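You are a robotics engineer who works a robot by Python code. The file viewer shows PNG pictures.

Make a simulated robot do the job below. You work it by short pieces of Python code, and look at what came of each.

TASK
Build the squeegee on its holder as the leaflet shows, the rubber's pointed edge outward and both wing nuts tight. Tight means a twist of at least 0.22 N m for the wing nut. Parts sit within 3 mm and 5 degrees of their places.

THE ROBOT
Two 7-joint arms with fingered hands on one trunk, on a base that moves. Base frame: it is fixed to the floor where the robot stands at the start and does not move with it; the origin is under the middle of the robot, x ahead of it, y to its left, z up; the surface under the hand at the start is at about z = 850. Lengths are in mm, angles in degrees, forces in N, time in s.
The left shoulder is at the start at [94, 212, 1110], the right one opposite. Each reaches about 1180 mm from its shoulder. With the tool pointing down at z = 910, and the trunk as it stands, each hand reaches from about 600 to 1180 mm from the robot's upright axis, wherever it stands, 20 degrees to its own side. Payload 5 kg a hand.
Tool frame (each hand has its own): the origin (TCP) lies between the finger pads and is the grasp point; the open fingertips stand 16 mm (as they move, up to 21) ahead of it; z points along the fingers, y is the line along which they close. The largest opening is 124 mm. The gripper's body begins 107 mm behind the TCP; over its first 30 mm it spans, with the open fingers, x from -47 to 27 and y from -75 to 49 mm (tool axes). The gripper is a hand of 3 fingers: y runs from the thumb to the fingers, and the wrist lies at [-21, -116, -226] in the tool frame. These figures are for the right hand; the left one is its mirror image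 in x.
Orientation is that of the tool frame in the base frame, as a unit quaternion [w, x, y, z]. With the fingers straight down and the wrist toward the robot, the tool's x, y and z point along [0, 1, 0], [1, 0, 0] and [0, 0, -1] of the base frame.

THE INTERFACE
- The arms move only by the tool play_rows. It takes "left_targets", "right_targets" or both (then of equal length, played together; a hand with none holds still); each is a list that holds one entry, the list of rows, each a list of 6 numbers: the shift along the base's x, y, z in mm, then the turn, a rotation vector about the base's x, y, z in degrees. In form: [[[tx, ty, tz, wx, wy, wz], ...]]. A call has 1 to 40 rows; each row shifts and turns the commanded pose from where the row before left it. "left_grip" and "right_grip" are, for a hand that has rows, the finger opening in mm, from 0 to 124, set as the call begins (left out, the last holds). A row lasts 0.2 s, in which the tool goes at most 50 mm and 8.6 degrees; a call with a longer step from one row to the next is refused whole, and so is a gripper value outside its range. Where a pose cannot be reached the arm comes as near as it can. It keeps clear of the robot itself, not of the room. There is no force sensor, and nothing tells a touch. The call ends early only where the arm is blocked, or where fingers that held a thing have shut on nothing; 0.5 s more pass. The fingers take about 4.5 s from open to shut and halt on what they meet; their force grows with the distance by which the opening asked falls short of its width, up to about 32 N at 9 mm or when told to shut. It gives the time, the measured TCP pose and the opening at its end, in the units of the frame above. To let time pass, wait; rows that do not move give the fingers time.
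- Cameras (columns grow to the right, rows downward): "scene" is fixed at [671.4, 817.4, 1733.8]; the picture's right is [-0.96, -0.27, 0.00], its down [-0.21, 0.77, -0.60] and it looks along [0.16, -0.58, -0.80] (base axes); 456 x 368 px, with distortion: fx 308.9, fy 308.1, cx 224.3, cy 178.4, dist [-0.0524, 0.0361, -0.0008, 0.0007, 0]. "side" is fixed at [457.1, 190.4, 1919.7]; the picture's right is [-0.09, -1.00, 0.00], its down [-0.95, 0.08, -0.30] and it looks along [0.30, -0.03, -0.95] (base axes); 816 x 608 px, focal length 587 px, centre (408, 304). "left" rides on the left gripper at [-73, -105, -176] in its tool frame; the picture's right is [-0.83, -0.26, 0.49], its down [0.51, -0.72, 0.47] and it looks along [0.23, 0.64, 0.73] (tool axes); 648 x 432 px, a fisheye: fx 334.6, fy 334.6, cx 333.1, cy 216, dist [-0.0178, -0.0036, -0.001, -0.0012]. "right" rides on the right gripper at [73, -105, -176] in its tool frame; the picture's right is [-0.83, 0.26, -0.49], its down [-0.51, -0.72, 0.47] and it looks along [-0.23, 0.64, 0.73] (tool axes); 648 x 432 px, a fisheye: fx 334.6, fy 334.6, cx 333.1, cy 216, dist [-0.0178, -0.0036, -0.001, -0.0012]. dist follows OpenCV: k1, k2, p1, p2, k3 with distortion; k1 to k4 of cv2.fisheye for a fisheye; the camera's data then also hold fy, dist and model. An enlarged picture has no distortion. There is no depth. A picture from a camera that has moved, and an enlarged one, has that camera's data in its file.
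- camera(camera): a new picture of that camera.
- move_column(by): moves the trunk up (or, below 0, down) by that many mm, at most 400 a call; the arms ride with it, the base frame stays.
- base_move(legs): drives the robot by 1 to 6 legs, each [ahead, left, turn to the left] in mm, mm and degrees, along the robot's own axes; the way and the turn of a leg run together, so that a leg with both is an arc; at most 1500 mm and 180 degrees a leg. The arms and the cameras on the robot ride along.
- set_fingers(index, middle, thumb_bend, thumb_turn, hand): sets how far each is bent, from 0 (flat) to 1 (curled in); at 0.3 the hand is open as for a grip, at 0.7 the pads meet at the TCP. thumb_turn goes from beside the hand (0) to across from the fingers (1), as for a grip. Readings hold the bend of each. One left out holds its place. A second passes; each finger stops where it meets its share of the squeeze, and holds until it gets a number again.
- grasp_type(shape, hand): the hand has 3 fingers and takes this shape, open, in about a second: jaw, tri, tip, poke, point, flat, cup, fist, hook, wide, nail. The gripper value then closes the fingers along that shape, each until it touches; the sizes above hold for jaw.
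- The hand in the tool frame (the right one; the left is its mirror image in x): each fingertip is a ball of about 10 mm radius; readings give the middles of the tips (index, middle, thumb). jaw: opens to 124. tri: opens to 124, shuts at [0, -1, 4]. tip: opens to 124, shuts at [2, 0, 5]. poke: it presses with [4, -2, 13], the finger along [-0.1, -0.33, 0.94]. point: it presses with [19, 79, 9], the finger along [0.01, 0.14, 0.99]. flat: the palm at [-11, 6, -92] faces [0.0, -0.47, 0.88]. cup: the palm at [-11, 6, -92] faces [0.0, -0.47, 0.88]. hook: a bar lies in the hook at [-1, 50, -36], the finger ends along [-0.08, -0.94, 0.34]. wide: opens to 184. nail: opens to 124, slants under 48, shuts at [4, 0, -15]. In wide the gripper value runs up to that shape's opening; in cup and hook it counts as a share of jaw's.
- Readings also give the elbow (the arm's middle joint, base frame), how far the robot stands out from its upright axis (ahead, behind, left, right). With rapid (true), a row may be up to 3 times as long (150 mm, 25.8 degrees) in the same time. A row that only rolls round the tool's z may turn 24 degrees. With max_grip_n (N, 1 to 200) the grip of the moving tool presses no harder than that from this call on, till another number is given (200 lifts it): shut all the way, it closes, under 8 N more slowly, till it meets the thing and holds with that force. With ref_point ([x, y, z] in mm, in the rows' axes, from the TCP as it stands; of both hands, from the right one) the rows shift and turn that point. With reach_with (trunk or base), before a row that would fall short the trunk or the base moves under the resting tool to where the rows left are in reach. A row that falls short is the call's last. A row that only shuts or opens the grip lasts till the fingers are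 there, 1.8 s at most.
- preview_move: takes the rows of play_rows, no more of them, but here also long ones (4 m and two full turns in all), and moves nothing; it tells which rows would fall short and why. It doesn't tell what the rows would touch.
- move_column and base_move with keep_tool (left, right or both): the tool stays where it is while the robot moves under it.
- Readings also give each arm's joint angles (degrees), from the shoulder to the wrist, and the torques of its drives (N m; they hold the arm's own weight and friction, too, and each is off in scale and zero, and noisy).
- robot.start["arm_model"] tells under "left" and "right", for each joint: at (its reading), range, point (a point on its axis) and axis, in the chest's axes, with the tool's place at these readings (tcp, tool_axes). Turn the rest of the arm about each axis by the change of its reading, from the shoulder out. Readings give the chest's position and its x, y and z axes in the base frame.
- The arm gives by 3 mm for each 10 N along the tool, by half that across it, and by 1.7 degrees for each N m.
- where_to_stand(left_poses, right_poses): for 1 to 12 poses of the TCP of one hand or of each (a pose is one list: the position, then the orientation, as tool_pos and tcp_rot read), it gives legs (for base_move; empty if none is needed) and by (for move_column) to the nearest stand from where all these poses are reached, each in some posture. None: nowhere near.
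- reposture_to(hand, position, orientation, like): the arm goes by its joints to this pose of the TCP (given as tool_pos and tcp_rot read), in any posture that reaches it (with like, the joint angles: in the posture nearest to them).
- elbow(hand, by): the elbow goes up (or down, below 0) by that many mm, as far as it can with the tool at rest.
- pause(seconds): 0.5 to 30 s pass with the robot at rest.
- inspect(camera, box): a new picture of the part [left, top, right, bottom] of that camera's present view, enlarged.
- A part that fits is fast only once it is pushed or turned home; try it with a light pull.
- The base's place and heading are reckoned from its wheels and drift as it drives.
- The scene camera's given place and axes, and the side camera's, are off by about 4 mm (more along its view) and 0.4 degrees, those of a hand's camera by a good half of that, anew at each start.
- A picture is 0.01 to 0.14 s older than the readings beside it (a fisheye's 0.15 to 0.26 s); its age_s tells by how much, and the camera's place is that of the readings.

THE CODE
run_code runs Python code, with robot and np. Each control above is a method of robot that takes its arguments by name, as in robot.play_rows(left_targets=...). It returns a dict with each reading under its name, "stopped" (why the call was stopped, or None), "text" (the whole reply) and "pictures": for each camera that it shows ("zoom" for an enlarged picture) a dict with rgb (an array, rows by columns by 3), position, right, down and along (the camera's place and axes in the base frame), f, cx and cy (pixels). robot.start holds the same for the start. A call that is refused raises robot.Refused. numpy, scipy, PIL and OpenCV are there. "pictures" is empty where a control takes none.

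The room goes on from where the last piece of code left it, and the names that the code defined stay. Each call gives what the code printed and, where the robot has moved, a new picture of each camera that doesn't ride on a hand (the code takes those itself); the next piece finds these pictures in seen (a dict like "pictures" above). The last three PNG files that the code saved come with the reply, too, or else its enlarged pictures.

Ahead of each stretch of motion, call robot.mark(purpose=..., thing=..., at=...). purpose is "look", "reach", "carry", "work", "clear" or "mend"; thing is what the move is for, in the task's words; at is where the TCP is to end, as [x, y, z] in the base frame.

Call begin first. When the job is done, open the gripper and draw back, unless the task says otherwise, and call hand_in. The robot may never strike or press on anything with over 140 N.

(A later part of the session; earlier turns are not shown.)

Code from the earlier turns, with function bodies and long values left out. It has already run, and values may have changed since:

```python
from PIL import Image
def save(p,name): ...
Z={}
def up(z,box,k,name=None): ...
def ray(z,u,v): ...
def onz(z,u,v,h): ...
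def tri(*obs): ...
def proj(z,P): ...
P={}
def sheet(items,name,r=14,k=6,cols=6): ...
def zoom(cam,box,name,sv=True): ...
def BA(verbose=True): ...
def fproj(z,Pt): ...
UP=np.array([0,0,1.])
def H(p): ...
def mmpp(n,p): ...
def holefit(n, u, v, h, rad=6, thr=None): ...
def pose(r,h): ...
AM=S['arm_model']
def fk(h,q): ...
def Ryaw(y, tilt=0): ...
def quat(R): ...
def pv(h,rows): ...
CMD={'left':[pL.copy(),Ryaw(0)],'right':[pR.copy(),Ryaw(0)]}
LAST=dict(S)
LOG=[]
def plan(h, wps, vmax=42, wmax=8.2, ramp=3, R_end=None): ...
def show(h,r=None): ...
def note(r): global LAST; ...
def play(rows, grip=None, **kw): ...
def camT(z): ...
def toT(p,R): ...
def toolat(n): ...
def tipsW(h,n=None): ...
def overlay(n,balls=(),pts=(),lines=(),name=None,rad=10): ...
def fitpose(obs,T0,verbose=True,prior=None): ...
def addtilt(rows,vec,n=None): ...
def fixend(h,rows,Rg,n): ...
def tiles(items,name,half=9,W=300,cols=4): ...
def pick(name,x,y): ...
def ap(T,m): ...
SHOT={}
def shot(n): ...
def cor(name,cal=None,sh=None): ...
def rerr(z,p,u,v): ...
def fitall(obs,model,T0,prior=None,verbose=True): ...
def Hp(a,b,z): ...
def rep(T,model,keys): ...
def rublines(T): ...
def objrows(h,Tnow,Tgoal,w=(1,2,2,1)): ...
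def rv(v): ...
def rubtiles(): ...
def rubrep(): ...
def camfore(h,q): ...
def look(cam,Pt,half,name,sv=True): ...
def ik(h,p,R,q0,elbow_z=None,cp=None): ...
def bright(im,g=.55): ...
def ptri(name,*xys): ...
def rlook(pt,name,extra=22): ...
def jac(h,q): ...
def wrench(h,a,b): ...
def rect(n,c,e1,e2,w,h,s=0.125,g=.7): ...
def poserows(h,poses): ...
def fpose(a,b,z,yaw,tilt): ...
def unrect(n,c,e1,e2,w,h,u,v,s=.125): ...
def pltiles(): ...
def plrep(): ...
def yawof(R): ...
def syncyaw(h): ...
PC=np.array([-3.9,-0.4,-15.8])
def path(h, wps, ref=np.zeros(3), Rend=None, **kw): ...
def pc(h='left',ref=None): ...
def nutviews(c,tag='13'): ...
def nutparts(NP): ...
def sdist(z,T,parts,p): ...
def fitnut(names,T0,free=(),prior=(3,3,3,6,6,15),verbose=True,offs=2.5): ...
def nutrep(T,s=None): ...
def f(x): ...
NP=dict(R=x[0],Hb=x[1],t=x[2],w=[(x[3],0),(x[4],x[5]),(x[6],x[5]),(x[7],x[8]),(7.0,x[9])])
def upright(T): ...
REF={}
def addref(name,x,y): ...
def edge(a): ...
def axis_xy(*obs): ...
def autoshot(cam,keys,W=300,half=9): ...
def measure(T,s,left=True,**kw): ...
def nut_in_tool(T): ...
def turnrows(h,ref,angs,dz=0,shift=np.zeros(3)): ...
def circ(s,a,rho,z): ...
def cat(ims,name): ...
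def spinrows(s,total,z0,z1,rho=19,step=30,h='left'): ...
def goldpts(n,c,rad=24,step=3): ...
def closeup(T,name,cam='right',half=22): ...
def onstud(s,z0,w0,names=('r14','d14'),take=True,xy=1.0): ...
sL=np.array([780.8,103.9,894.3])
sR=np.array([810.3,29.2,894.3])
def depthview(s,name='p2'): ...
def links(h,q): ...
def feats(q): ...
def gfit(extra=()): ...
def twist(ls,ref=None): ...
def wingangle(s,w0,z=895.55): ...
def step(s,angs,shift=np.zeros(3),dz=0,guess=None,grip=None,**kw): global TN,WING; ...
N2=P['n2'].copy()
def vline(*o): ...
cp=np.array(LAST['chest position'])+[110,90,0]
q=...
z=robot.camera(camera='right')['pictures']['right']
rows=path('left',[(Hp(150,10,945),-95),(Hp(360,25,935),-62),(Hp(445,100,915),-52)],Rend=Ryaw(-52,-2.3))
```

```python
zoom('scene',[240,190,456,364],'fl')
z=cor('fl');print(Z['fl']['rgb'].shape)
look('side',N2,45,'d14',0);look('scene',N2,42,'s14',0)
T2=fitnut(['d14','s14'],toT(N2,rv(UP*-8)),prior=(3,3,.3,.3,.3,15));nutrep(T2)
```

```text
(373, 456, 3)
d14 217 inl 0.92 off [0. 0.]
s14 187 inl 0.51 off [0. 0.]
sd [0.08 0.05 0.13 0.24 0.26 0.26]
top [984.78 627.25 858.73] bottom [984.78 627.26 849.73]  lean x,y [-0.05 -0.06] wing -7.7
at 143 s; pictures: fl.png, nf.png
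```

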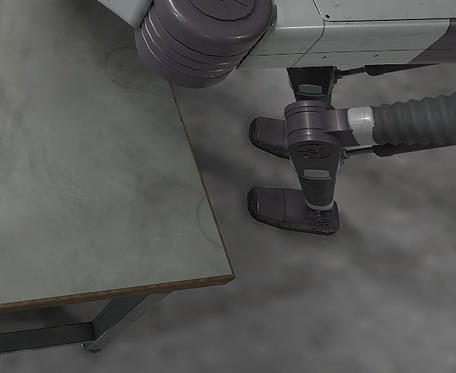

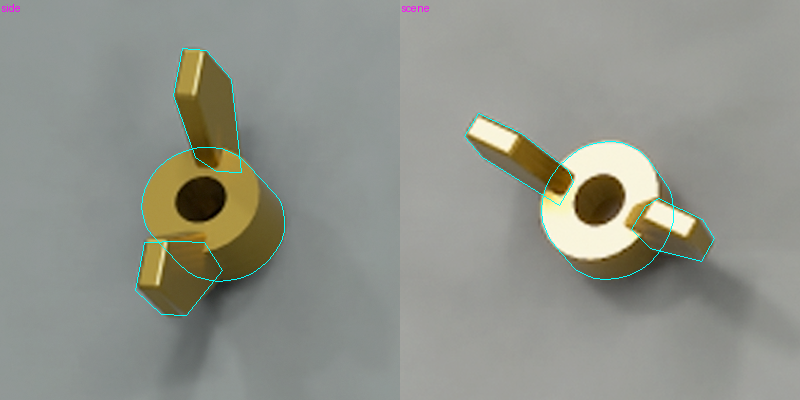

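```python
T2o=T2.copy();N2=np.r_[T2[:2,3],858.4]
robot.mark(purpose='reach',thing='second wing nut',at=[float(x) for x in (N2+UP*2.4-Ryaw(-50,-2.3)@PC)])
note(robot.grasp_type(shape='nail',hand='left'))
rows=path('left',[(Hp(150,10,945),-95),(Hp(360,25,935),-62),(Hp(448,100,915),-52)],Rend=Ryaw(-52,-2.3))
r=play({'left':rows},grip={'left':30},max_grip_n=30);show('left')
before={h:pose(LAST,h) for h in('left','right')};b0=np.array(LAST['robot x, y, heading'])
if not r['stopped']:
    r=note(robot.base_move(legs=[[110,90,0]]));print(r['text'])
```

```text
left t 147.3 pos [720.1 519.2 914. ] cmd [719.26 518.73 915.  ] yaw -52.0 roterr [-0.02  0.05 -0.19] gap 28.3 stopped None
  tips [[-4.4, 24.8, -13.8], [12.5, -3.6, -56.5], [-2.4, -25.0, -15.9]] bend [0.71, 0.93, 0.5, 1.0] 
  q [133.1, 79.1, -96.5, 89.4, 119.9, -63.2, -48.6] tq [27.18, -6.55, 20.31, -0.52, 0.82, 0.94, 0.24] elbow [218.8, 671.6, 1124.3] chest [77.4, 0.5, 1121.4]
time: 149.4
left_tool_pos: [830.3, 608.5, 915.2]
left_tcp_rot: [0.019, 0.947, 0.322, 0.007]
left_finger_gap: 28.3
left_shape: nail
left_bend: [0.71, 0.93, 0.5, 1.0]
left_fingertips: [[-4.4, 24.8, -13.8], [12.5, -3.6, -56.5], [-2.4, -25.0, -15.9]]
left_joint angles: [133.1, 79.0, -96.5, 89.4, 119.8, -63.2, -48.6]
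left_joint torques: [26.16, -5.39, 19.93, 0.08, 0.78, 0.97, 0.29]
left_elbow: [331.9, 763.1, 1123.4]
right_tool_pos: [904.8, -201.8, 968.2]
right_tcp_rot: [0.002, 0.174, 0.985, -0.001]
right_finger_gap: 166.9
right_shape: wide
right_bend: [0.21, 0.21, 0.0, 1.0]
right_fingertips: [[9.6, 92.3, -11.3], [-16.3, 92.6, -10.0], [-0.3, -93.7, -10.9]]
right_joint angles: [118.1, 56.3, -70.0, 87.9, 108.8, -75.2, -40.0]
right_joint torques: [35.09, -3.69, 13.72, 1.97, 0.43, 1.04, 0.37]
right_elbow: [498.0, -501.7, 1086.9]
trunk travel left (down, up): [-300.0, 264.0]
robot x, y, heading: [112.3, 91.2, -0.0]
stands out: [859.0, 294.0, 774.0, 679.0]
chest position: [186.3, 89.4, 1121.9]
chest axes: [[0.8196, -0.001, -0.5729], [0.0014, 1.0, 0.0003], [0.5729, -0.0011, 0.8196]]
at 149 s; pictures: scene, side
```

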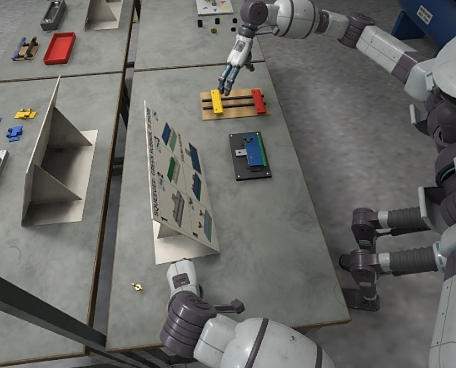

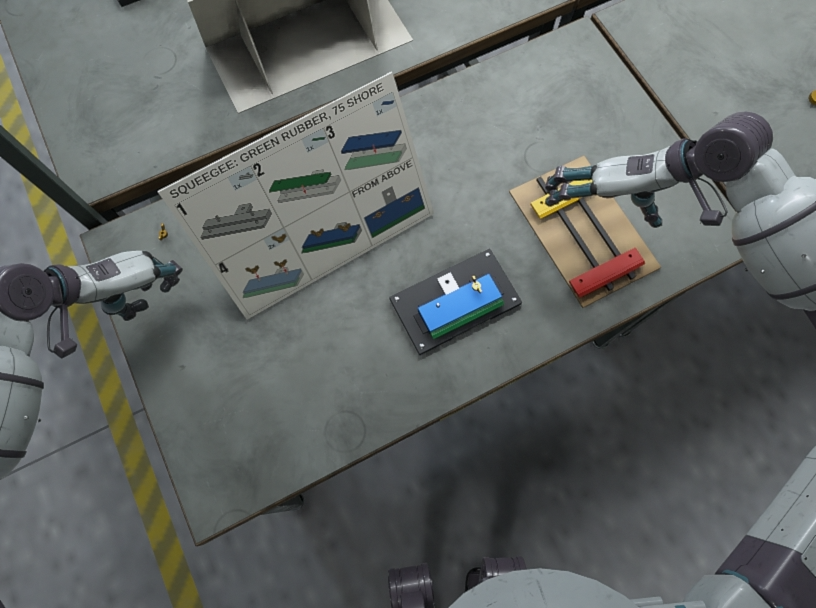

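```python
for h in('left','right'): CMD[h][0]=CMD[h][0]+np.array([110,90,0.])
show('left');show('right')
items=[('sL','side',sL),('sL','scene',sL),('sL','right',sL),('n2','left',N2)]+[(k,'right',P[k]) for k in('jigFR','jigBR','jigFL','jigBL','qba','qfa')]+[('qba','side',P['qba']),('qfa','side',P['qfa'])]
tiles(items,'t1')
z=robot.camera(camera='left')['pictures']['left'];Image.fromarray(np.asarray(z['rgb']).astype(np.uint8)).resize((1296,864)).save('lc.png')
```

```text
left t 149.4 pos [830.3 608.5 915.2] cmd [829.26 608.73 915.  ] yaw -52.0 roterr [ 0.02 -0.06 -0.44] gap 28.3 stopped None
  tips [[-4.4, 24.8, -13.8], [12.5, -3.6, -56.5], [-2.4, -25.0, -15.9]] bend [0.71, 0.93, 0.5, 1.0] 
  q [133.1, 79.0, -96.5, 89.4, 119.8, -63.2, -48.6] tq [26.16, -5.39, 19.93, 0.08, 0.78, 0.97, 0.29] elbow [331.9, 763.1, 1123.4] chest [186.3, 89.4, 1121.9]
right t 149.4 pos [ 904.8 -201.8  968.2] cmd [ 905. -200.  965.] yaw 69.96 roterr [-0.15 -0.2  -0.04] gap 166.9 stopped None
  tips [[9.6, 92.3, -11.3], [-16.3, 92.6, -10.0], [-0.3, -93.7, -10.9]] bend [0.21, 0.21, 0.0, 1.0] 
  q [118.1, 56.3, -70.0, 87.9, 108.8, -75.2, -40.0] tq [35.09, -3.69, 13.72, 1.97, 0.43, 1.04, 0.37] elbow [498.0, -501.7, 1086.9] chest [186.3, 89.4, 1121.9]
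at 149 s; pictures: t1.png, lc.png
```

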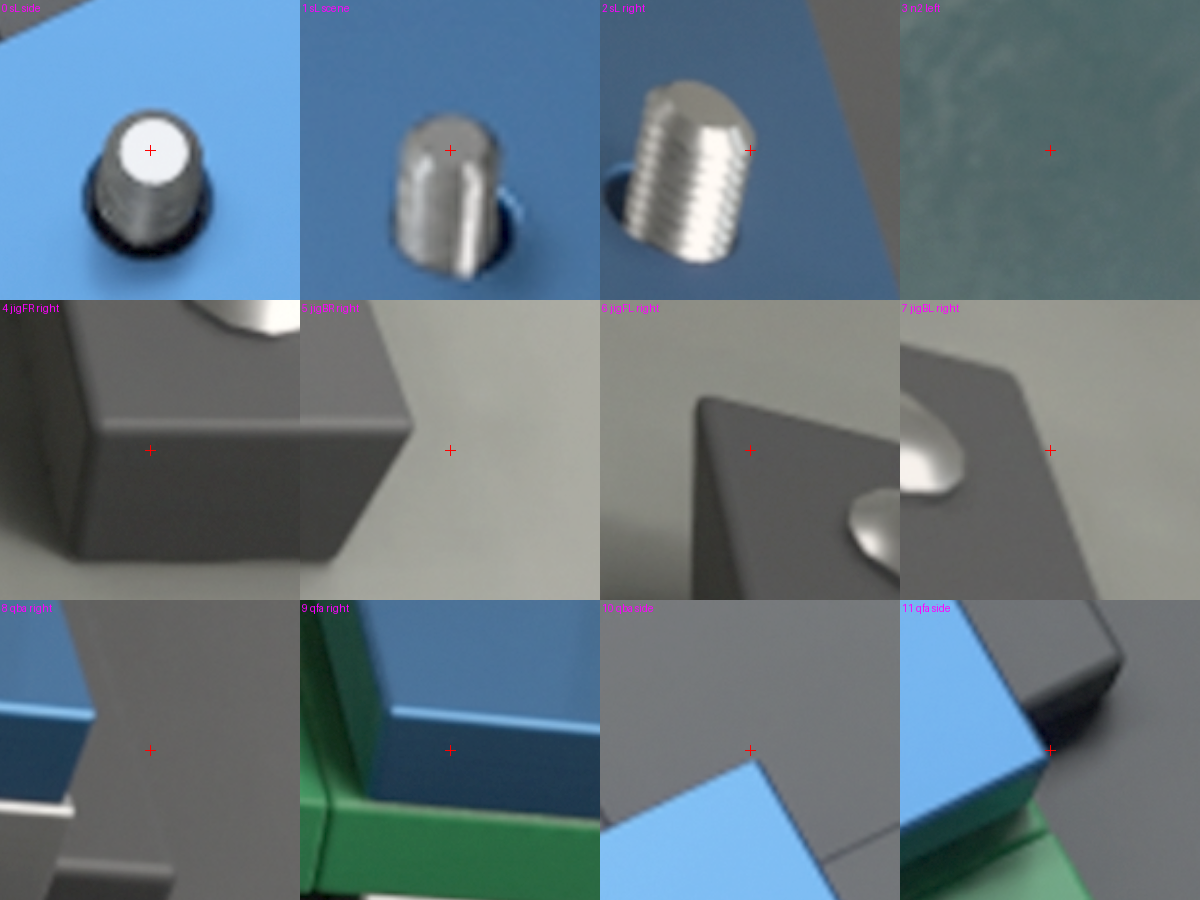

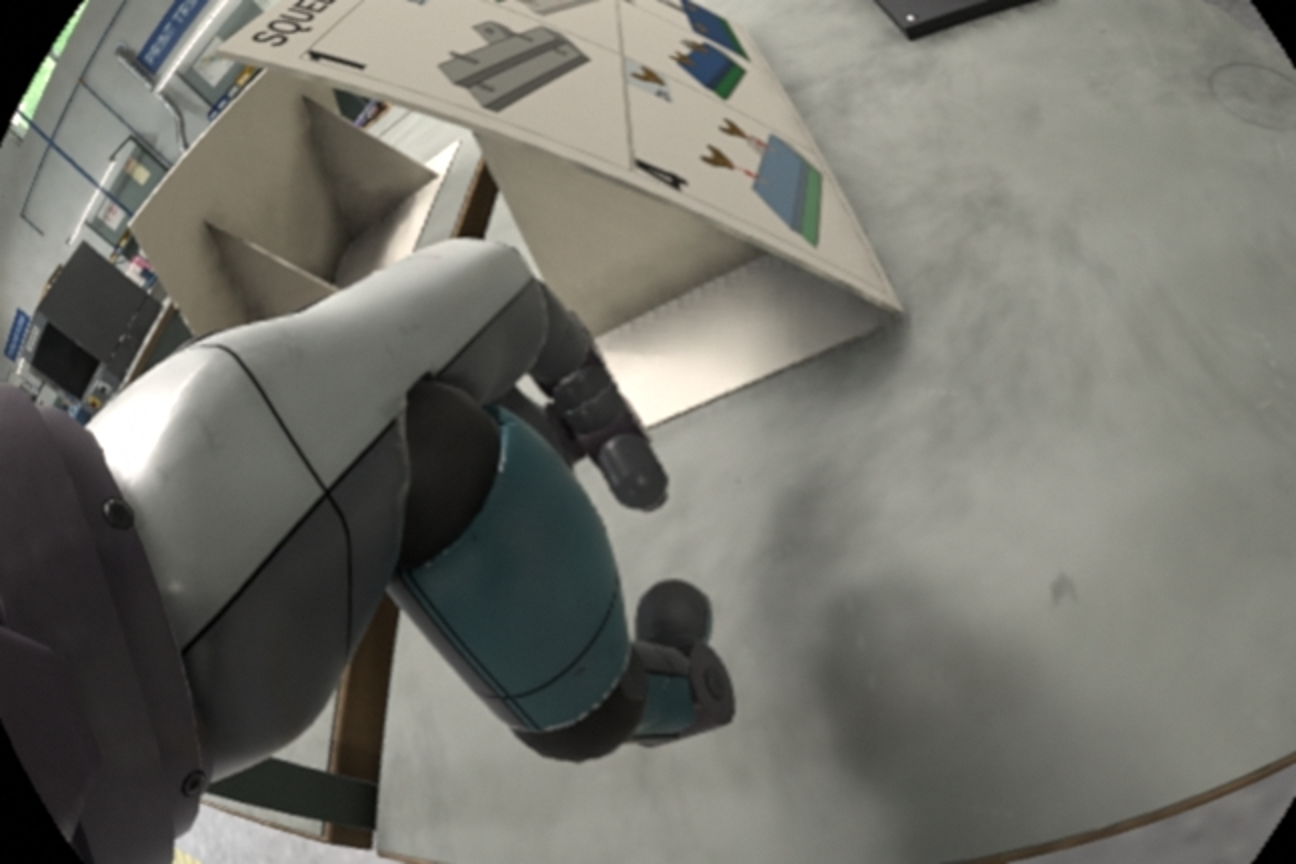

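```python
for k,xy in(('qba',(756,760)),('qfa',(1046,757))):
    _,n,u,v=pick('t1',*xy);q=onz(cor(n),u,v,P[k][2]);print(k,q-P[k]);P[k]=q
_,n,u,v=pick('t1',154,150);q=onz(cor(n),u,v,sL[2]);print('sL',q-sL,ptri('t1',(154,150),(453,143)));sL=q;P['sL']=q
print([ (k,v.round(2)) for k,v in list(SHOT.items())[-3:]])
obs=[addref('t1',101,427),addref('t1',412,427),addref('t1',702,398),addref('t1',1015,372),addref('t1',94,715),addref('t1',391,711),pick('t1',703,104)]
fitall(obs,{},np.eye(4))
tp=tipsW('left');c=(tp[0]+tp[2])/2
look('side',c,70,'d14',0);look('left',c,45,'l14',0);tl=tipsW('left','l14')
cat([overlay('d14',[tp[0],tp[2]]),overlay('l14',[tl[0],tl[2]])],'a');print(mmpp('d14',c))
```

```text
qba [-0.73 -0.26  0.  ]
qfa [-0.48  0.32  0.  ]
sL [-0.09 -0.22  0.  ] (array([780.62, 103.7 , 894.81]), [0.07, 0.07])
[(('right', np.float64(690.4), np.float64(-362.2), np.float64(1141.6)), array([ 1.07,  1.47, -0.26, -0.2 ,  0.07, -0.16])), (('right', np.float64(690.0), np.float64(-362.2), np.float64(1141.8)), array([ 1.44,  1.23, -0.05, -0.13,  0.06, -0.13])), (('right', np.float64(689.7), np.float64(-361.7), np.float64(1142.1)), array([ 1.56,  1.63,  0.07, -0.11,  0.05, -0.1 ]))]
right [ 3.59 -1.64  1.74 -0.43 -0.24 -0.15]
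[('jigFR', 'right', 0.06), ('jigBR', 'right', 0.39), ('jigFL', 'right', 0.39), ('jigBL', 'right', 0.62), ('qba', 'right', 0.12), ('qfa', 'right', 0.22), ('sL', 'right', 0.21)] sd [20. 20. 20.  3.  3. 10.]
0.15765176110597007
at 149 s; pictures: a.png
```

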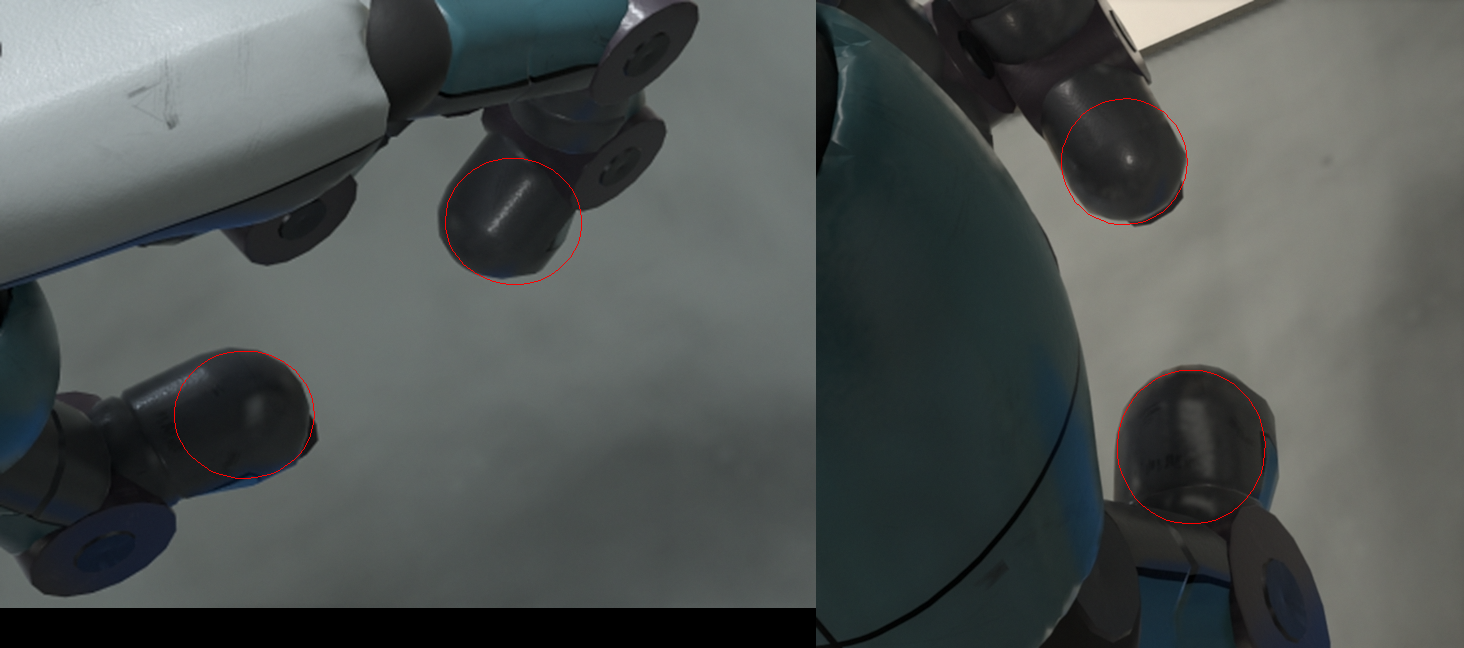

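```python
for Y in(-52,-56,-60):
    rows=path('left',[(Hp(492,335,915),(Y-52)/2),(N2+UP*32.4,Y)],ref=PC,Rend=Ryaw(Y,-2.3),vmax=35)
    R=Ryaw(Y,-2.3);p=N2+UP*2.4-R@PC
    print(Y,len(rows),pv('left',rows+[[0,0,-30,0,0,0]])[:200]);q,e,el=ik('left',p,R,np.array(LAST['left_joint angles']),elbow_z=1120)
    print('  wrist',H(p+R@np.array([21,-116,-226])),'cam',H(p+R@np.array([-73,-105,-176])),q,e,el,camfore('left',q))
print(AM['left']['range'])
```

```text
-52 8 every row is in reach
left fingertips at the last pose, as now bent (base frame): [[1002.0, 606.0, 860.0], [997.0, 641.0, 902.0], [972.0, 647.0, 860.0]]
  wrist [ 574.34  376.98 1066.19] cam [ 536.19  290.09 1016.67] [ 128.48   57.12 -103.72   55.03  133.57  -62.25  -66.15] 0.00025659573418568185 [ 492.49  683.56 1119.96] (62.6, 86.9)
-56 8 every row is in reach
left fingertips at the last pose, as now bent (base frame): [[1000.0, 606.0, 860.0], [997.0, 641.0, 902.0], [973.0, 648.0, 860.0]]
  wrist [ 574.72  385.8  1066.19] cam [ 542.73  296.46 1016.67] [ 128.43   55.66 -104.25   52.17  135.8   -65.43  -71.05] 0.0003096835686020277 [ 502.1   676.1  1119.96] (68.3, 82.5)
-60 8 every row is in reach
left fingertips at the last pose, as now bent (base frame): [[999.0, 605.0, 860.0], [998.0, 640.0, 902.0], [975.0, 649.0, 860.0]]
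  wrist [ 574.48  394.62 1066.19] cam [ 548.8   303.26 1016.67] [ 128.39   54.07 -104.93   49.15  137.86  -68.72  -75.8 ] 0.0003718916838882958 [ 512.29  667.73 1119.95] (73.4, 78.0)
[[-66.0, 170.0], [-23.0, 147.0], [-147.0, 147.0], [2.0, 144.0], [-164.0, 164.0], [-115.0, 115.0], [-172.0, 172.0]]
at 149 s; pictures: scene, side
```

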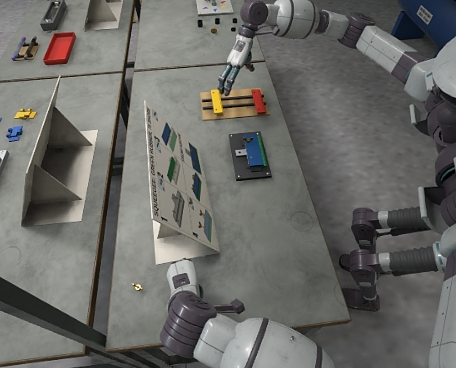

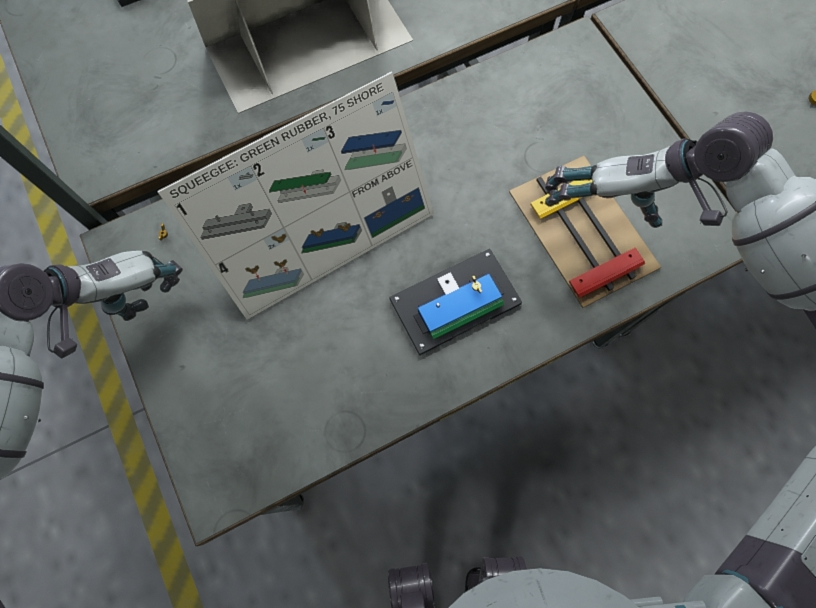

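```python
Y=-56
rows=path('left',[(Hp(490,335,918),-54),(N2+UP*32.4,Y)],ref=PC,Rend=Ryaw(Y,-2.3),vmax=35)
r=play({'left':rows});show('left')
def n2views(c):
    look('side',c,60,'d14',0);look('left',c,45,'l14',0);look('scene',c,60,'s14',0);tl=tipsW('left','l14');print('tips',tl[0],tl[2],'mid-N2',(tl[0]+tl[2])/2-N2)
    cat([overlay('d14',[tl[0],tl[2]],[N2]),overlay('l14',[tl[0],tl[2]],[N2])],'a');print(mmpp('d14',c),mmpp('l14',N2))
n2views(N2+UP*15)
T=fitnut(['l14'],T2o,prior=(5,5,.05,.1,.1,3));nutrep(T,T2o[:3,3])
```

```text
left t 151.4 pos [989.7 627.7 874.2] cmd [988.59 628.58 875.03] yaw -56.0 roterr [-0.04  0.21 -0.29] gap 28.3 stopped None
  tips [[-4.4, 24.8, -13.8], [12.5, -3.6, -56.5], [-2.4, -25.0, -15.9]] bend [0.71, 0.93, 0.5, 1.0] 
  q [125.0, 56.3, -92.7, 52.4, 127.5, -70.0, -67.2] tq [40.21, -0.72, 15.26, 0.0, 1.09, 0.52, 0.3] elbow [499.3, 677.2, 1108.0] chest [187.4, 88.8, 1123.4]
tips [999.95 606.37 888.46] [973.87 648.89 888.67] mid-N2 [ 2.13  0.38 30.16]
0.13454524339363172 0.15482148341672214
l14 157 inl 0.89 off [0. 0.]
sd [0.1  0.07 0.05 0.1  0.1  0.34]
top [985.31 625.46 858.73] bottom [985.31 625.47 849.73] ('rel stud', array([ 0.54, -1.79, -9.  ])) lean x,y [-0.06 -0.06] wing -8.1
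at 151 s; pictures: scene, side, a.png, nf.png
```

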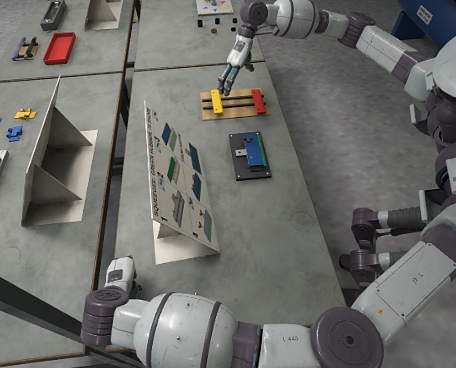

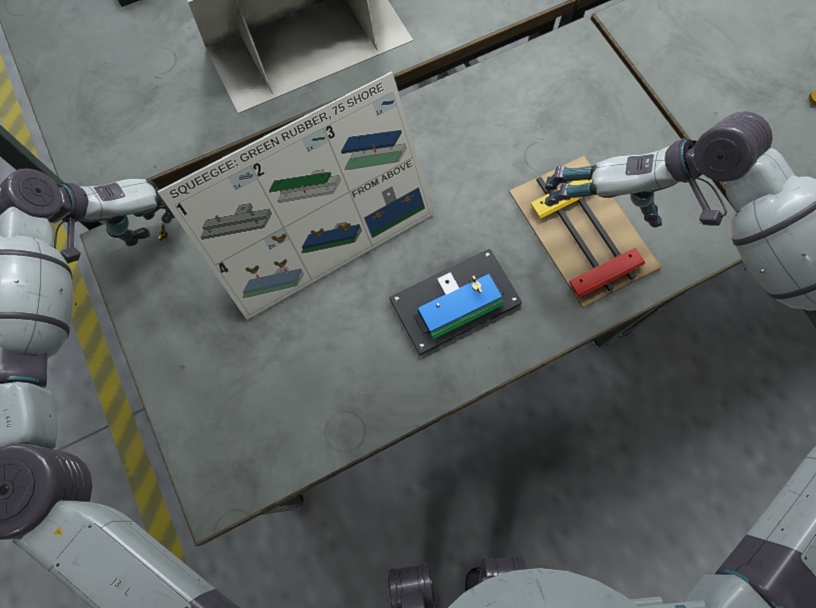

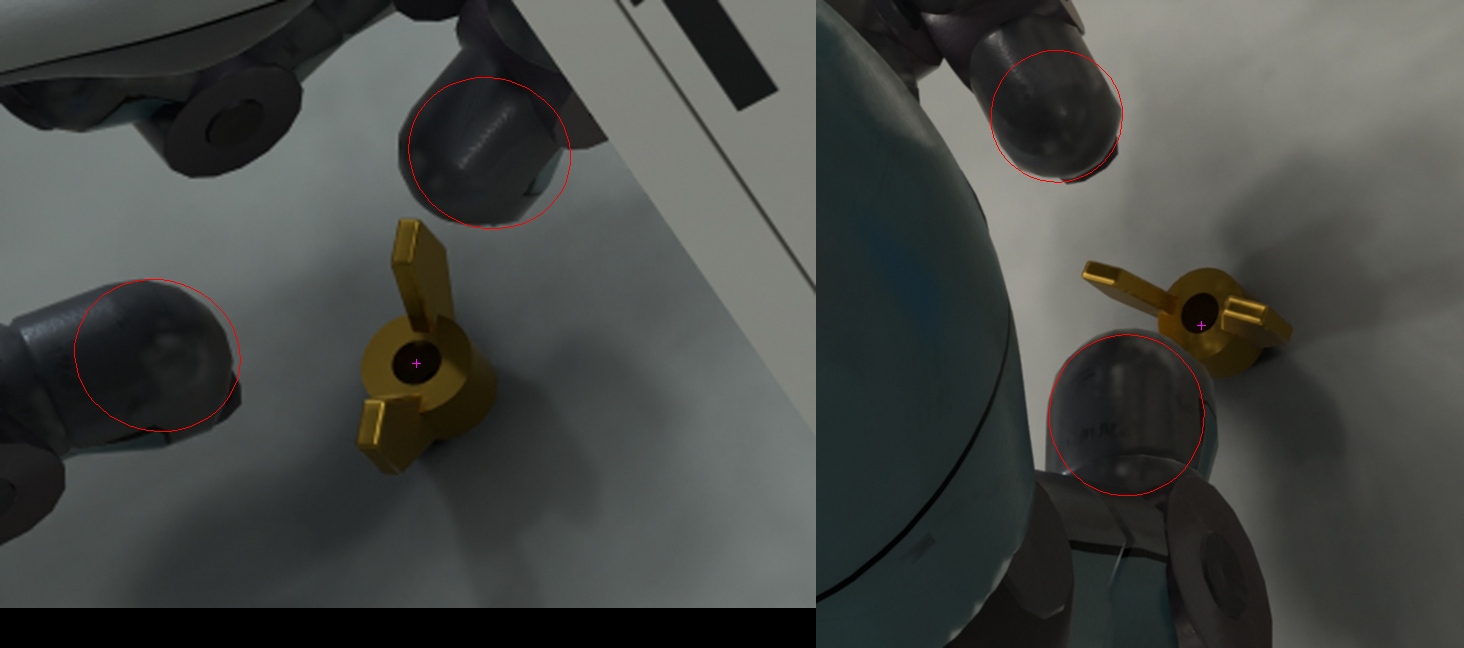

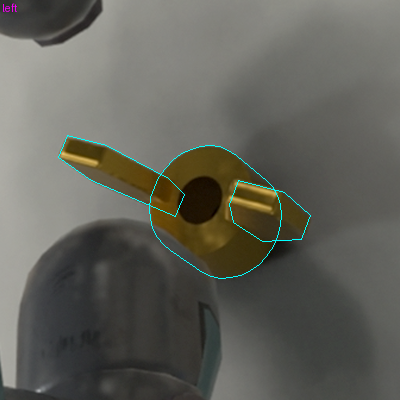

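```python
d=np.array([-1.2,-1.8,0])
rows=[[*(d*a+UP*z),0,0,0] for a,z in((.5,-8),(.5,-10),(0,-7.5),(0,-3.8))]
r=play({'left':rows},grip={'left':26});show('left')
n2views(N2+UP*3)
T=fitnut(['l14'],T2o,prior=(5,5,.05,.1,.1,3));nutrep(T,T2o[:3,3])
```

```text
left t 152.5 pos [988.6 627.  844.1] cmd [987.39 626.78 845.73] yaw -56.0 roterr [ 0.06 -0.12 -0.17] gap 26.0 stopped None
  tips [[-3.5, 23.3, -13.8], [13.5, -4.2, -55.9], [-2.8, -24.6, -15.9]] bend [0.71, 0.93, 0.5, 1.0] 
  q [123.7, 56.4, -94.3, 52.9, 128.9, -67.6, -68.5] tq [38.52, -0.21, 14.6, 0.22, 1.05, 0.47, 0.26] elbow [501.0, 679.7, 1097.2] chest [188.5, 89.2, 1120.2]
tips [999.53 606.17 859.04] [973.43 646.4  859.35] mid-N2 [ 1.71 -0.97  0.8 ]
0.1358900075205348 0.1498018891428824
l14 175 inl 0.79 off [0. 0.]
sd [0.12 0.07 0.05 0.1  0.1  0.35]
top [984.61 625.45 858.73] bottom [984.62 625.46 849.73] ('rel stud', array([-0.15, -1.79, -8.99])) lean x,y [-0.07 -0.08] wing -8.2
at 153 s; pictures: scene, side, a.png, nf.png
```

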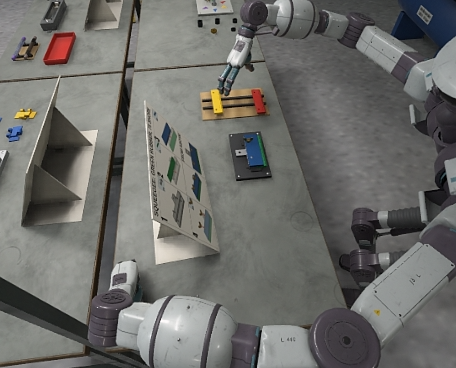

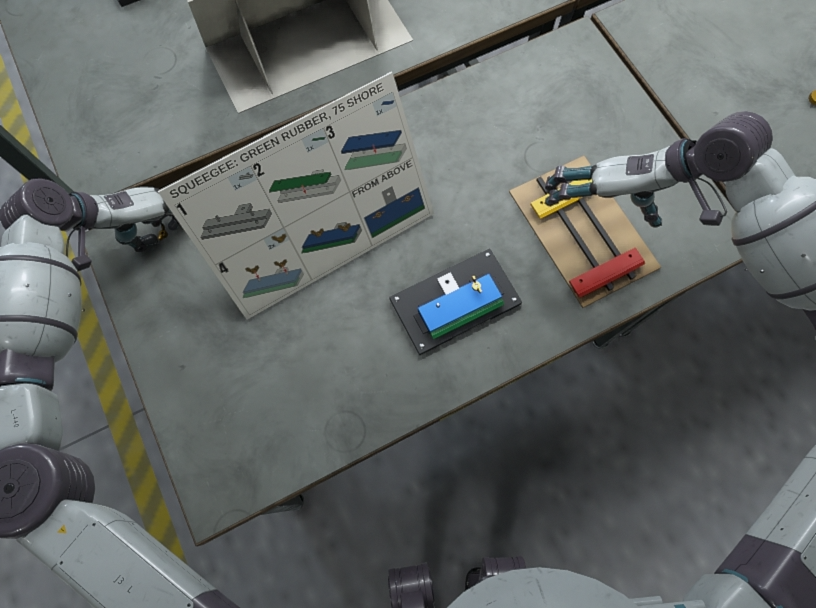

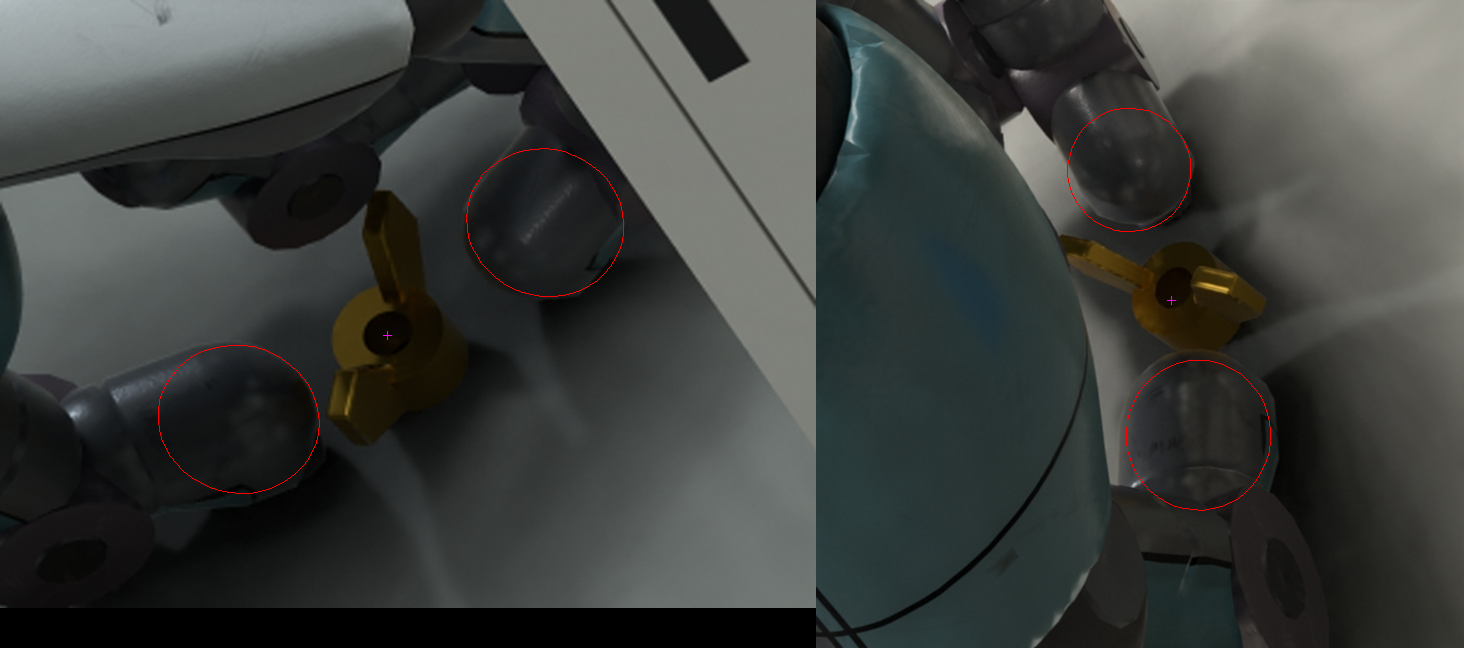

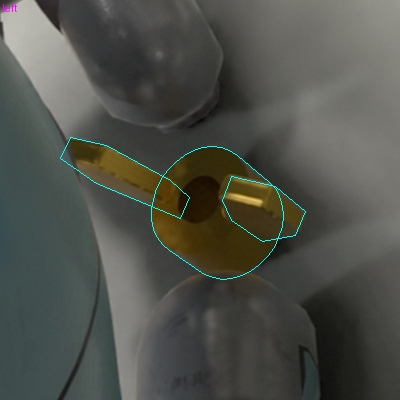

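```python
ex=CMD['left'][1][:,0]
r=play({'left':[[*(-0.6*ex),0,0,0]]+[[0.]*6]*2},grip={'left':0},max_grip_n=6);show('left')
n2views(N2+UP*3)
T=fitnut(['d14','l14'],T2o,free=['l14'],prior=(3,3,.5,4,4,10));nutrep(T,T2o[:3,3])
print([(l['time'],l['left_finger_gap'],l['left_fingertips']) for l in LOG if l.get('left_shape')=='nail' and l['left_finger_gap']<12][-8:])
```

```text
left t 154.4 pos [988.4 627.  843.7] cmd [986.89 626.44 845.73] yaw -56.0 roterr [-0.08 -0.04 -0.17] gap 8.8 stopped None
  tips [[-6.0, 12.9, -15.2], [12.4, -4.4, -67.6], [-2.3, -17.5, -16.3]] bend [0.74, 0.98, 0.5, 1.0] 
  q [123.7, 56.4, -94.3, 53.0, 129.0, -67.5, -68.5] tq [39.76, 0.44, 15.13, -0.18, 1.13, 0.47, 0.34] elbow [501.0, 679.7, 1097.2] chest [188.6, 89.3, 1120.2]
tips [991.43 613.56 859.64] [977.57 640.89 859.61] mid-N2 [-0.27 -0.03  1.23]
0.1358900075205348 0.149426700809326
d14 203 inl 0.69 off [0. 0.]
l14 181 inl 0.5 off [-0.14 -1.03]
sd [0.26 0.21 0.47 0.55 0.53 0.27]
top [983.74 627.97 859.1 ] bottom [983.78 627.94 850.1 ] ('rel stud', array([-1.  ,  0.68, -8.63])) lean x,y [-0.25  0.2 ] wing -2.3
[(86.4, 8.6, [[-5.6, 13.4, -13.7], [13.3, -5.1, -64.3], [-2.3, -17.9, -17.5]]), (87.6, 8.4, [[-5.4, 11.4, -14.8], [12.8, -3.6, -70.7], [-2.3, -17.9, -17.5]]), (90.4, 8.4, [[-5.4, 11.4, -14.8], [12.8, -3.6, -70.7], [-2.3, -17.9, -17.5]]), (91.1, 8.4, [[-5.4, 11.4, -14.8], [12.8, -3.6, -70.7], [-2.3, -17.9, -17.5]]), (92.0, 8.3, [[-5.4, 11.4, -14.8], [12.8, -3.6, -70.7], [-2.3, -17.9, -17.5]]), (94.7, 6.8, [[-5.4, 11.4, -14.8], [12.8, -3.6, -70.7], [-3.2, -17.8, -15.8]]), (98.6, 7.4, [[-5.9, 10.8, -14.7], [12.8, -3.6, -70.7], [-3.6, -18.1, -16.2]]), (154.4, 8.8, [[-6.0, 12.9, -15.2], [12.4, -4.4, -67.6], [-2.3, -17.5, -16.3]])]
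at 154 s; pictures: scene, side, a.png, nf.png
```

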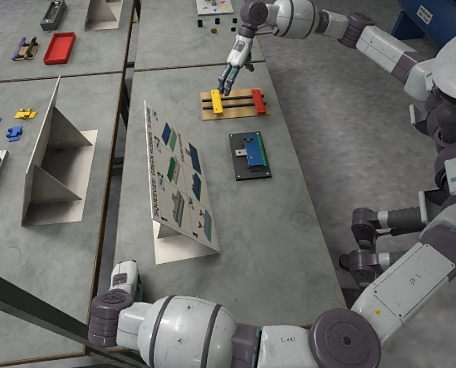

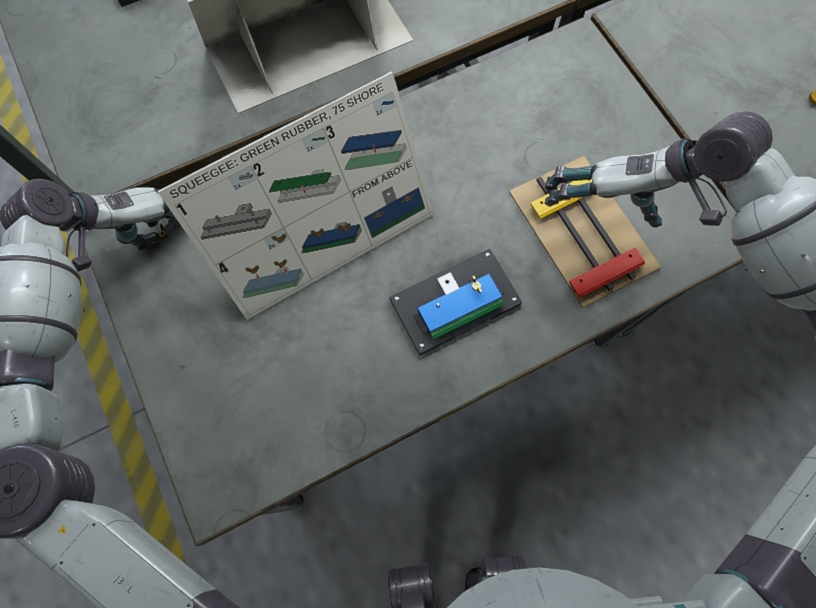

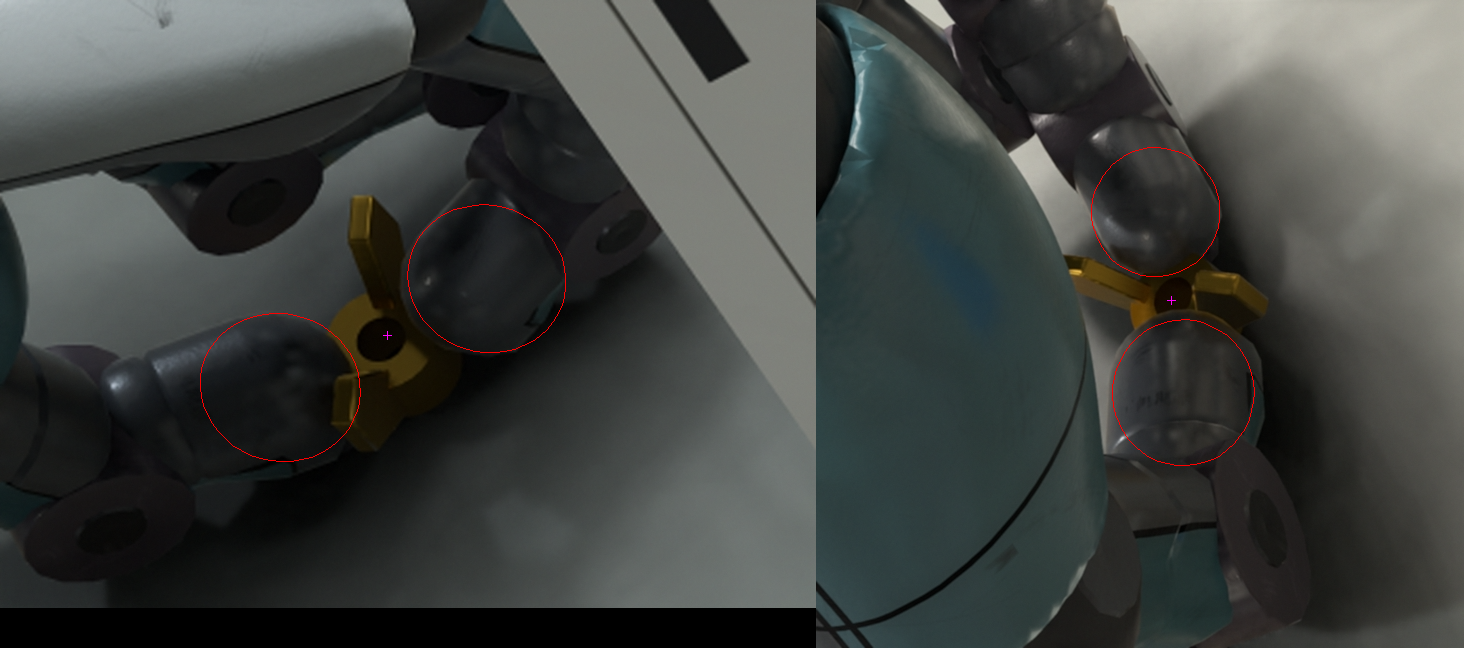

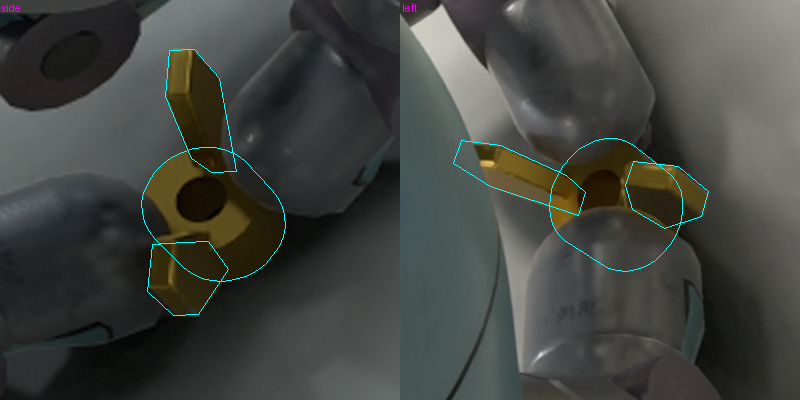

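```python
robot.mark(purpose='carry',thing='second wing nut',at=[float(x) for x in (sL+UP*8-Ryaw(14,-2.3)@PC)])
r=play({'left':[[0,0,z,0,0,0] for z in(4,8,8,5)]});show('left')
n2views(N2+UP*27)
T0=T.copy();T0[2,3]+=24.5
T=fitnut(['d14','l14'],T0,free=['l14'],prior=(3,3,1,4,4,10));nutrep(T,T2o[:3,3]);print(nut_in_tool(T))
```

```text
left t 155.7 pos [986.9 625.9 870.4] cmd [986.89 626.44 870.73] yaw -56.0 roterr [ 0.06 -0.12 -0.17] gap 9.0 stopped None
  tips [[-6.0, 12.9, -15.2], [12.9, -2.7, -70.2], [-2.3, -17.5, -16.3]] bend [0.74, 1.0, 0.5, 1.0] 
  q [125.3, 56.7, -93.4, 53.5, 127.7, -69.2, -66.9] tq [39.6, -1.01, 15.57, -0.51, 1.16, 0.46, 0.29] elbow [496.9, 679.8, 1111.8] chest [188.6, 89.3, 1120.2]
tips [989.78 613.01 884.53] [975.86 640.31 884.53] mid-N2 [-1.95 -0.59 26.13]
0.13469403191423024 0.16251706360017945
d14 205 inl 0.68 off [0. 0.]
l14 183 inl 0.5 off [ 1.3  -0.86]
sd [0.44 0.36 0.85 0.59 0.58 0.31]
top [983.55 627.68 884.13] bottom [983.72 627.45 875.13] ('rel stud', array([-1.06,  0.19, 16.41])) lean x,y [-1.02  1.45] wing -3.2
[-4.7  -2.85 -9.79]
at 156 s; pictures: scene, side, a.png, nf.png
```

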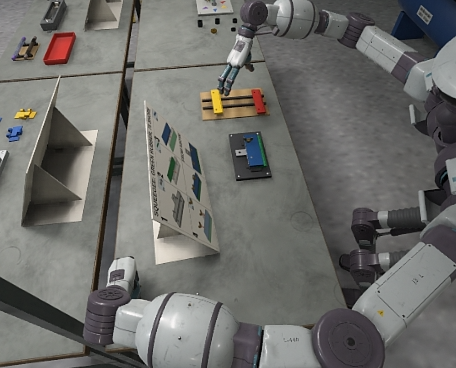

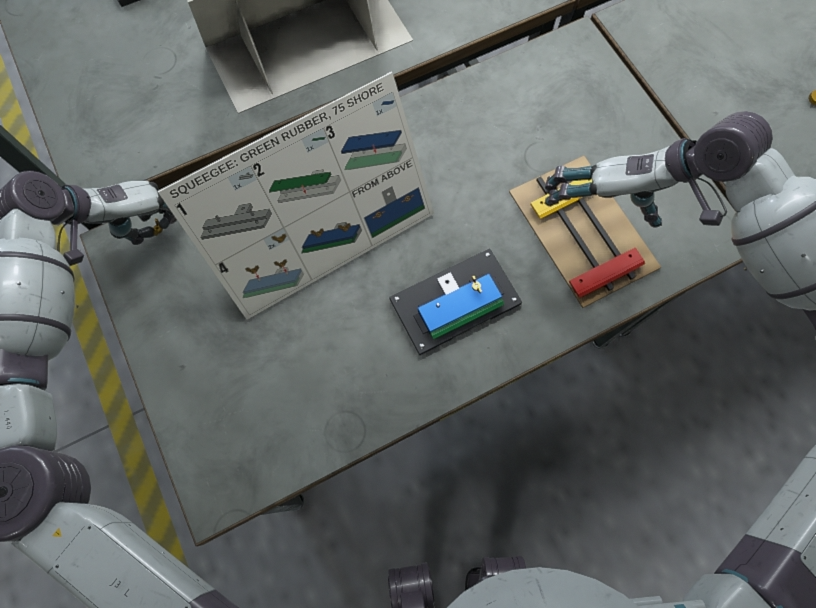

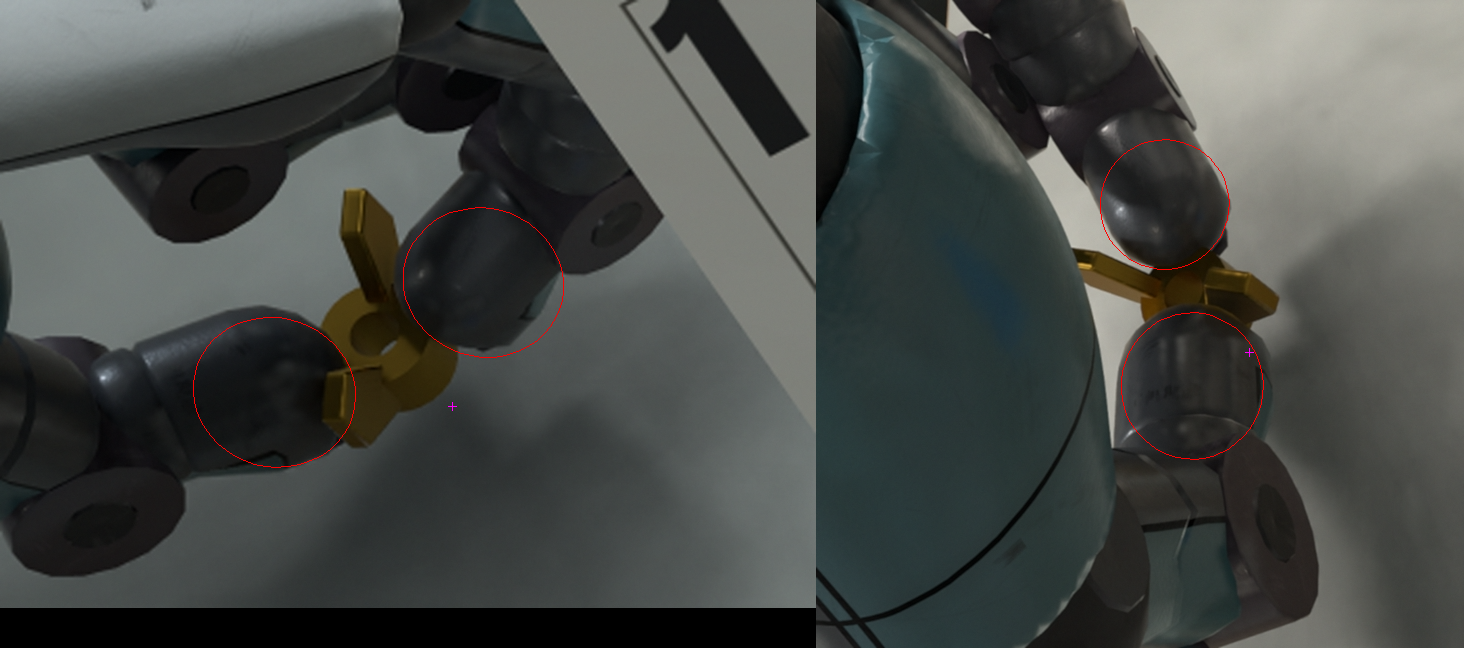

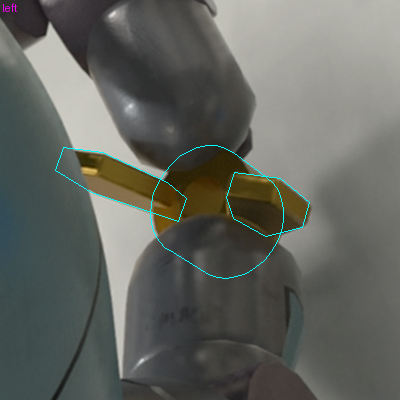

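```python
Tl=fitnut(['l14'],T,prior=(2,2,2,.3,.3,.5),verbose=False)
NB=ap(np.linalg.inv(toolat('l14')),ap(Tl,(0,0,-9)));print('NB',NB)
INN=CMD['left'][1].T@T[:3,:3]
Rend=rv(UP*76)@upright(T)@CMD['left'][1]
rows=path('left',[(Hp(490,335,908),-55),(Hp(490,210,912),-52),(Hp(435,80,915),-38),(Hp(140,3,918),12),(sL+UP*6.5,20)],ref=NB,Rend=Rend,vmax=36,ramp=4)
t=pv('left',rows);print(len(rows),t[:300])
c=pc('left',NB);p,R=CMD['left']
for x in rows:
    p=p+x[:3];R=rv(np.array(x[3:]))@R;print(H(p+R@NB).round(0),round(yawof(R)),end=';')
if t.startswith('every'):
    r=play({'left':rows});syncyaw('left');show('left')
    Rn=CMD['left'][1]@INN;T=measure(toT(pc('left',NB)+Rn[:,2]*9,Rn),sL)
```

```text
NB [-4.7  -2.86 -6.79]
24 every row is in reach
left fingertips at the last pose, as now bent (base frame): [[797.0, 107.0, 910.0], [776.0, 120.0, 964.0], [768.0, 100.0, 911.0]]
[455. 379. 882.] -56;[466. 369. 891.] -56;[482. 350. 904.] -55;[495. 318. 909.] -55;[498. 283. 910.] -54;[495. 247. 911.] -53;[490. 212. 912.] -52;[484. 176. 913.] -50;[476. 142. 914.] -47;[462. 108. 914.] -43;[439.  82. 915.] -39;[406.  69. 916.] -33;[372.  58. 916.] -27;[338.  48. 917.] -20;[303.  38. 917.] -14;[268.  30. 917.] -7;[233.  22. 918.] -1;[198.  14. 918.] 4;[163.   7. 918.] 9;[128.   1. 918.] 13;[ 93.  -1. 913.] 16;[ 67.  -1. 907.] 18;[ 49.   0. 903.] 19;[ 40.   0. 901.] 20;left t 160.9 pos [782.5 107.2 894.2] cmd [781.85 109.09 894.03] yaw 20.0 roterr [ 0.1   0.05 -0.62] gap 8.4 stopped None
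  tips [[-6.0, 12.9, -15.2], [12.8, -2.9, -71.1], [-3.2, -17.3, -15.9]] bend [0.74, 1.0, 0.5, 1.0] 
  q [131.9, 32.6, -96.0, 122.5, 58.2, -97.3, 108.1] tq [37.51, -0.87, 17.53, -1.0, -1.39, -0.05, 0.42] elbow [626.8, 527.4, 1154.6] chest [188.4, 89.3, 1120.4]
right [ 1.83  1.22  1.17 -0.09 -0.   -0.11]
[('jigFR', 'right', 0.21), ('jigBR', 'right', 0.11), ('jigFL', 'right', 0.09), ('qba', 'right', 0.22), ('qfa', 'right', 0.15)] sd [20. 20. 20.  3.  3. 10.]
r14 184 inl 0.46 off [0. 0.]
s14 60 inl 0.33 off [0. 0.]
l14 206 inl 0.44 off [ 0.41 -0.3 ]
sd [0.08 0.11 0.09 0.54 0.57 0.26]
top [783.44 103.74 907.92] bottom [783.82 103.91 898.93] ('rel stud', array([3.11, 0.23, 4.63])) lean x,y [-2.4  -1.07] wing 73.4
at 161 s; pictures: scene, side, nf.png
```

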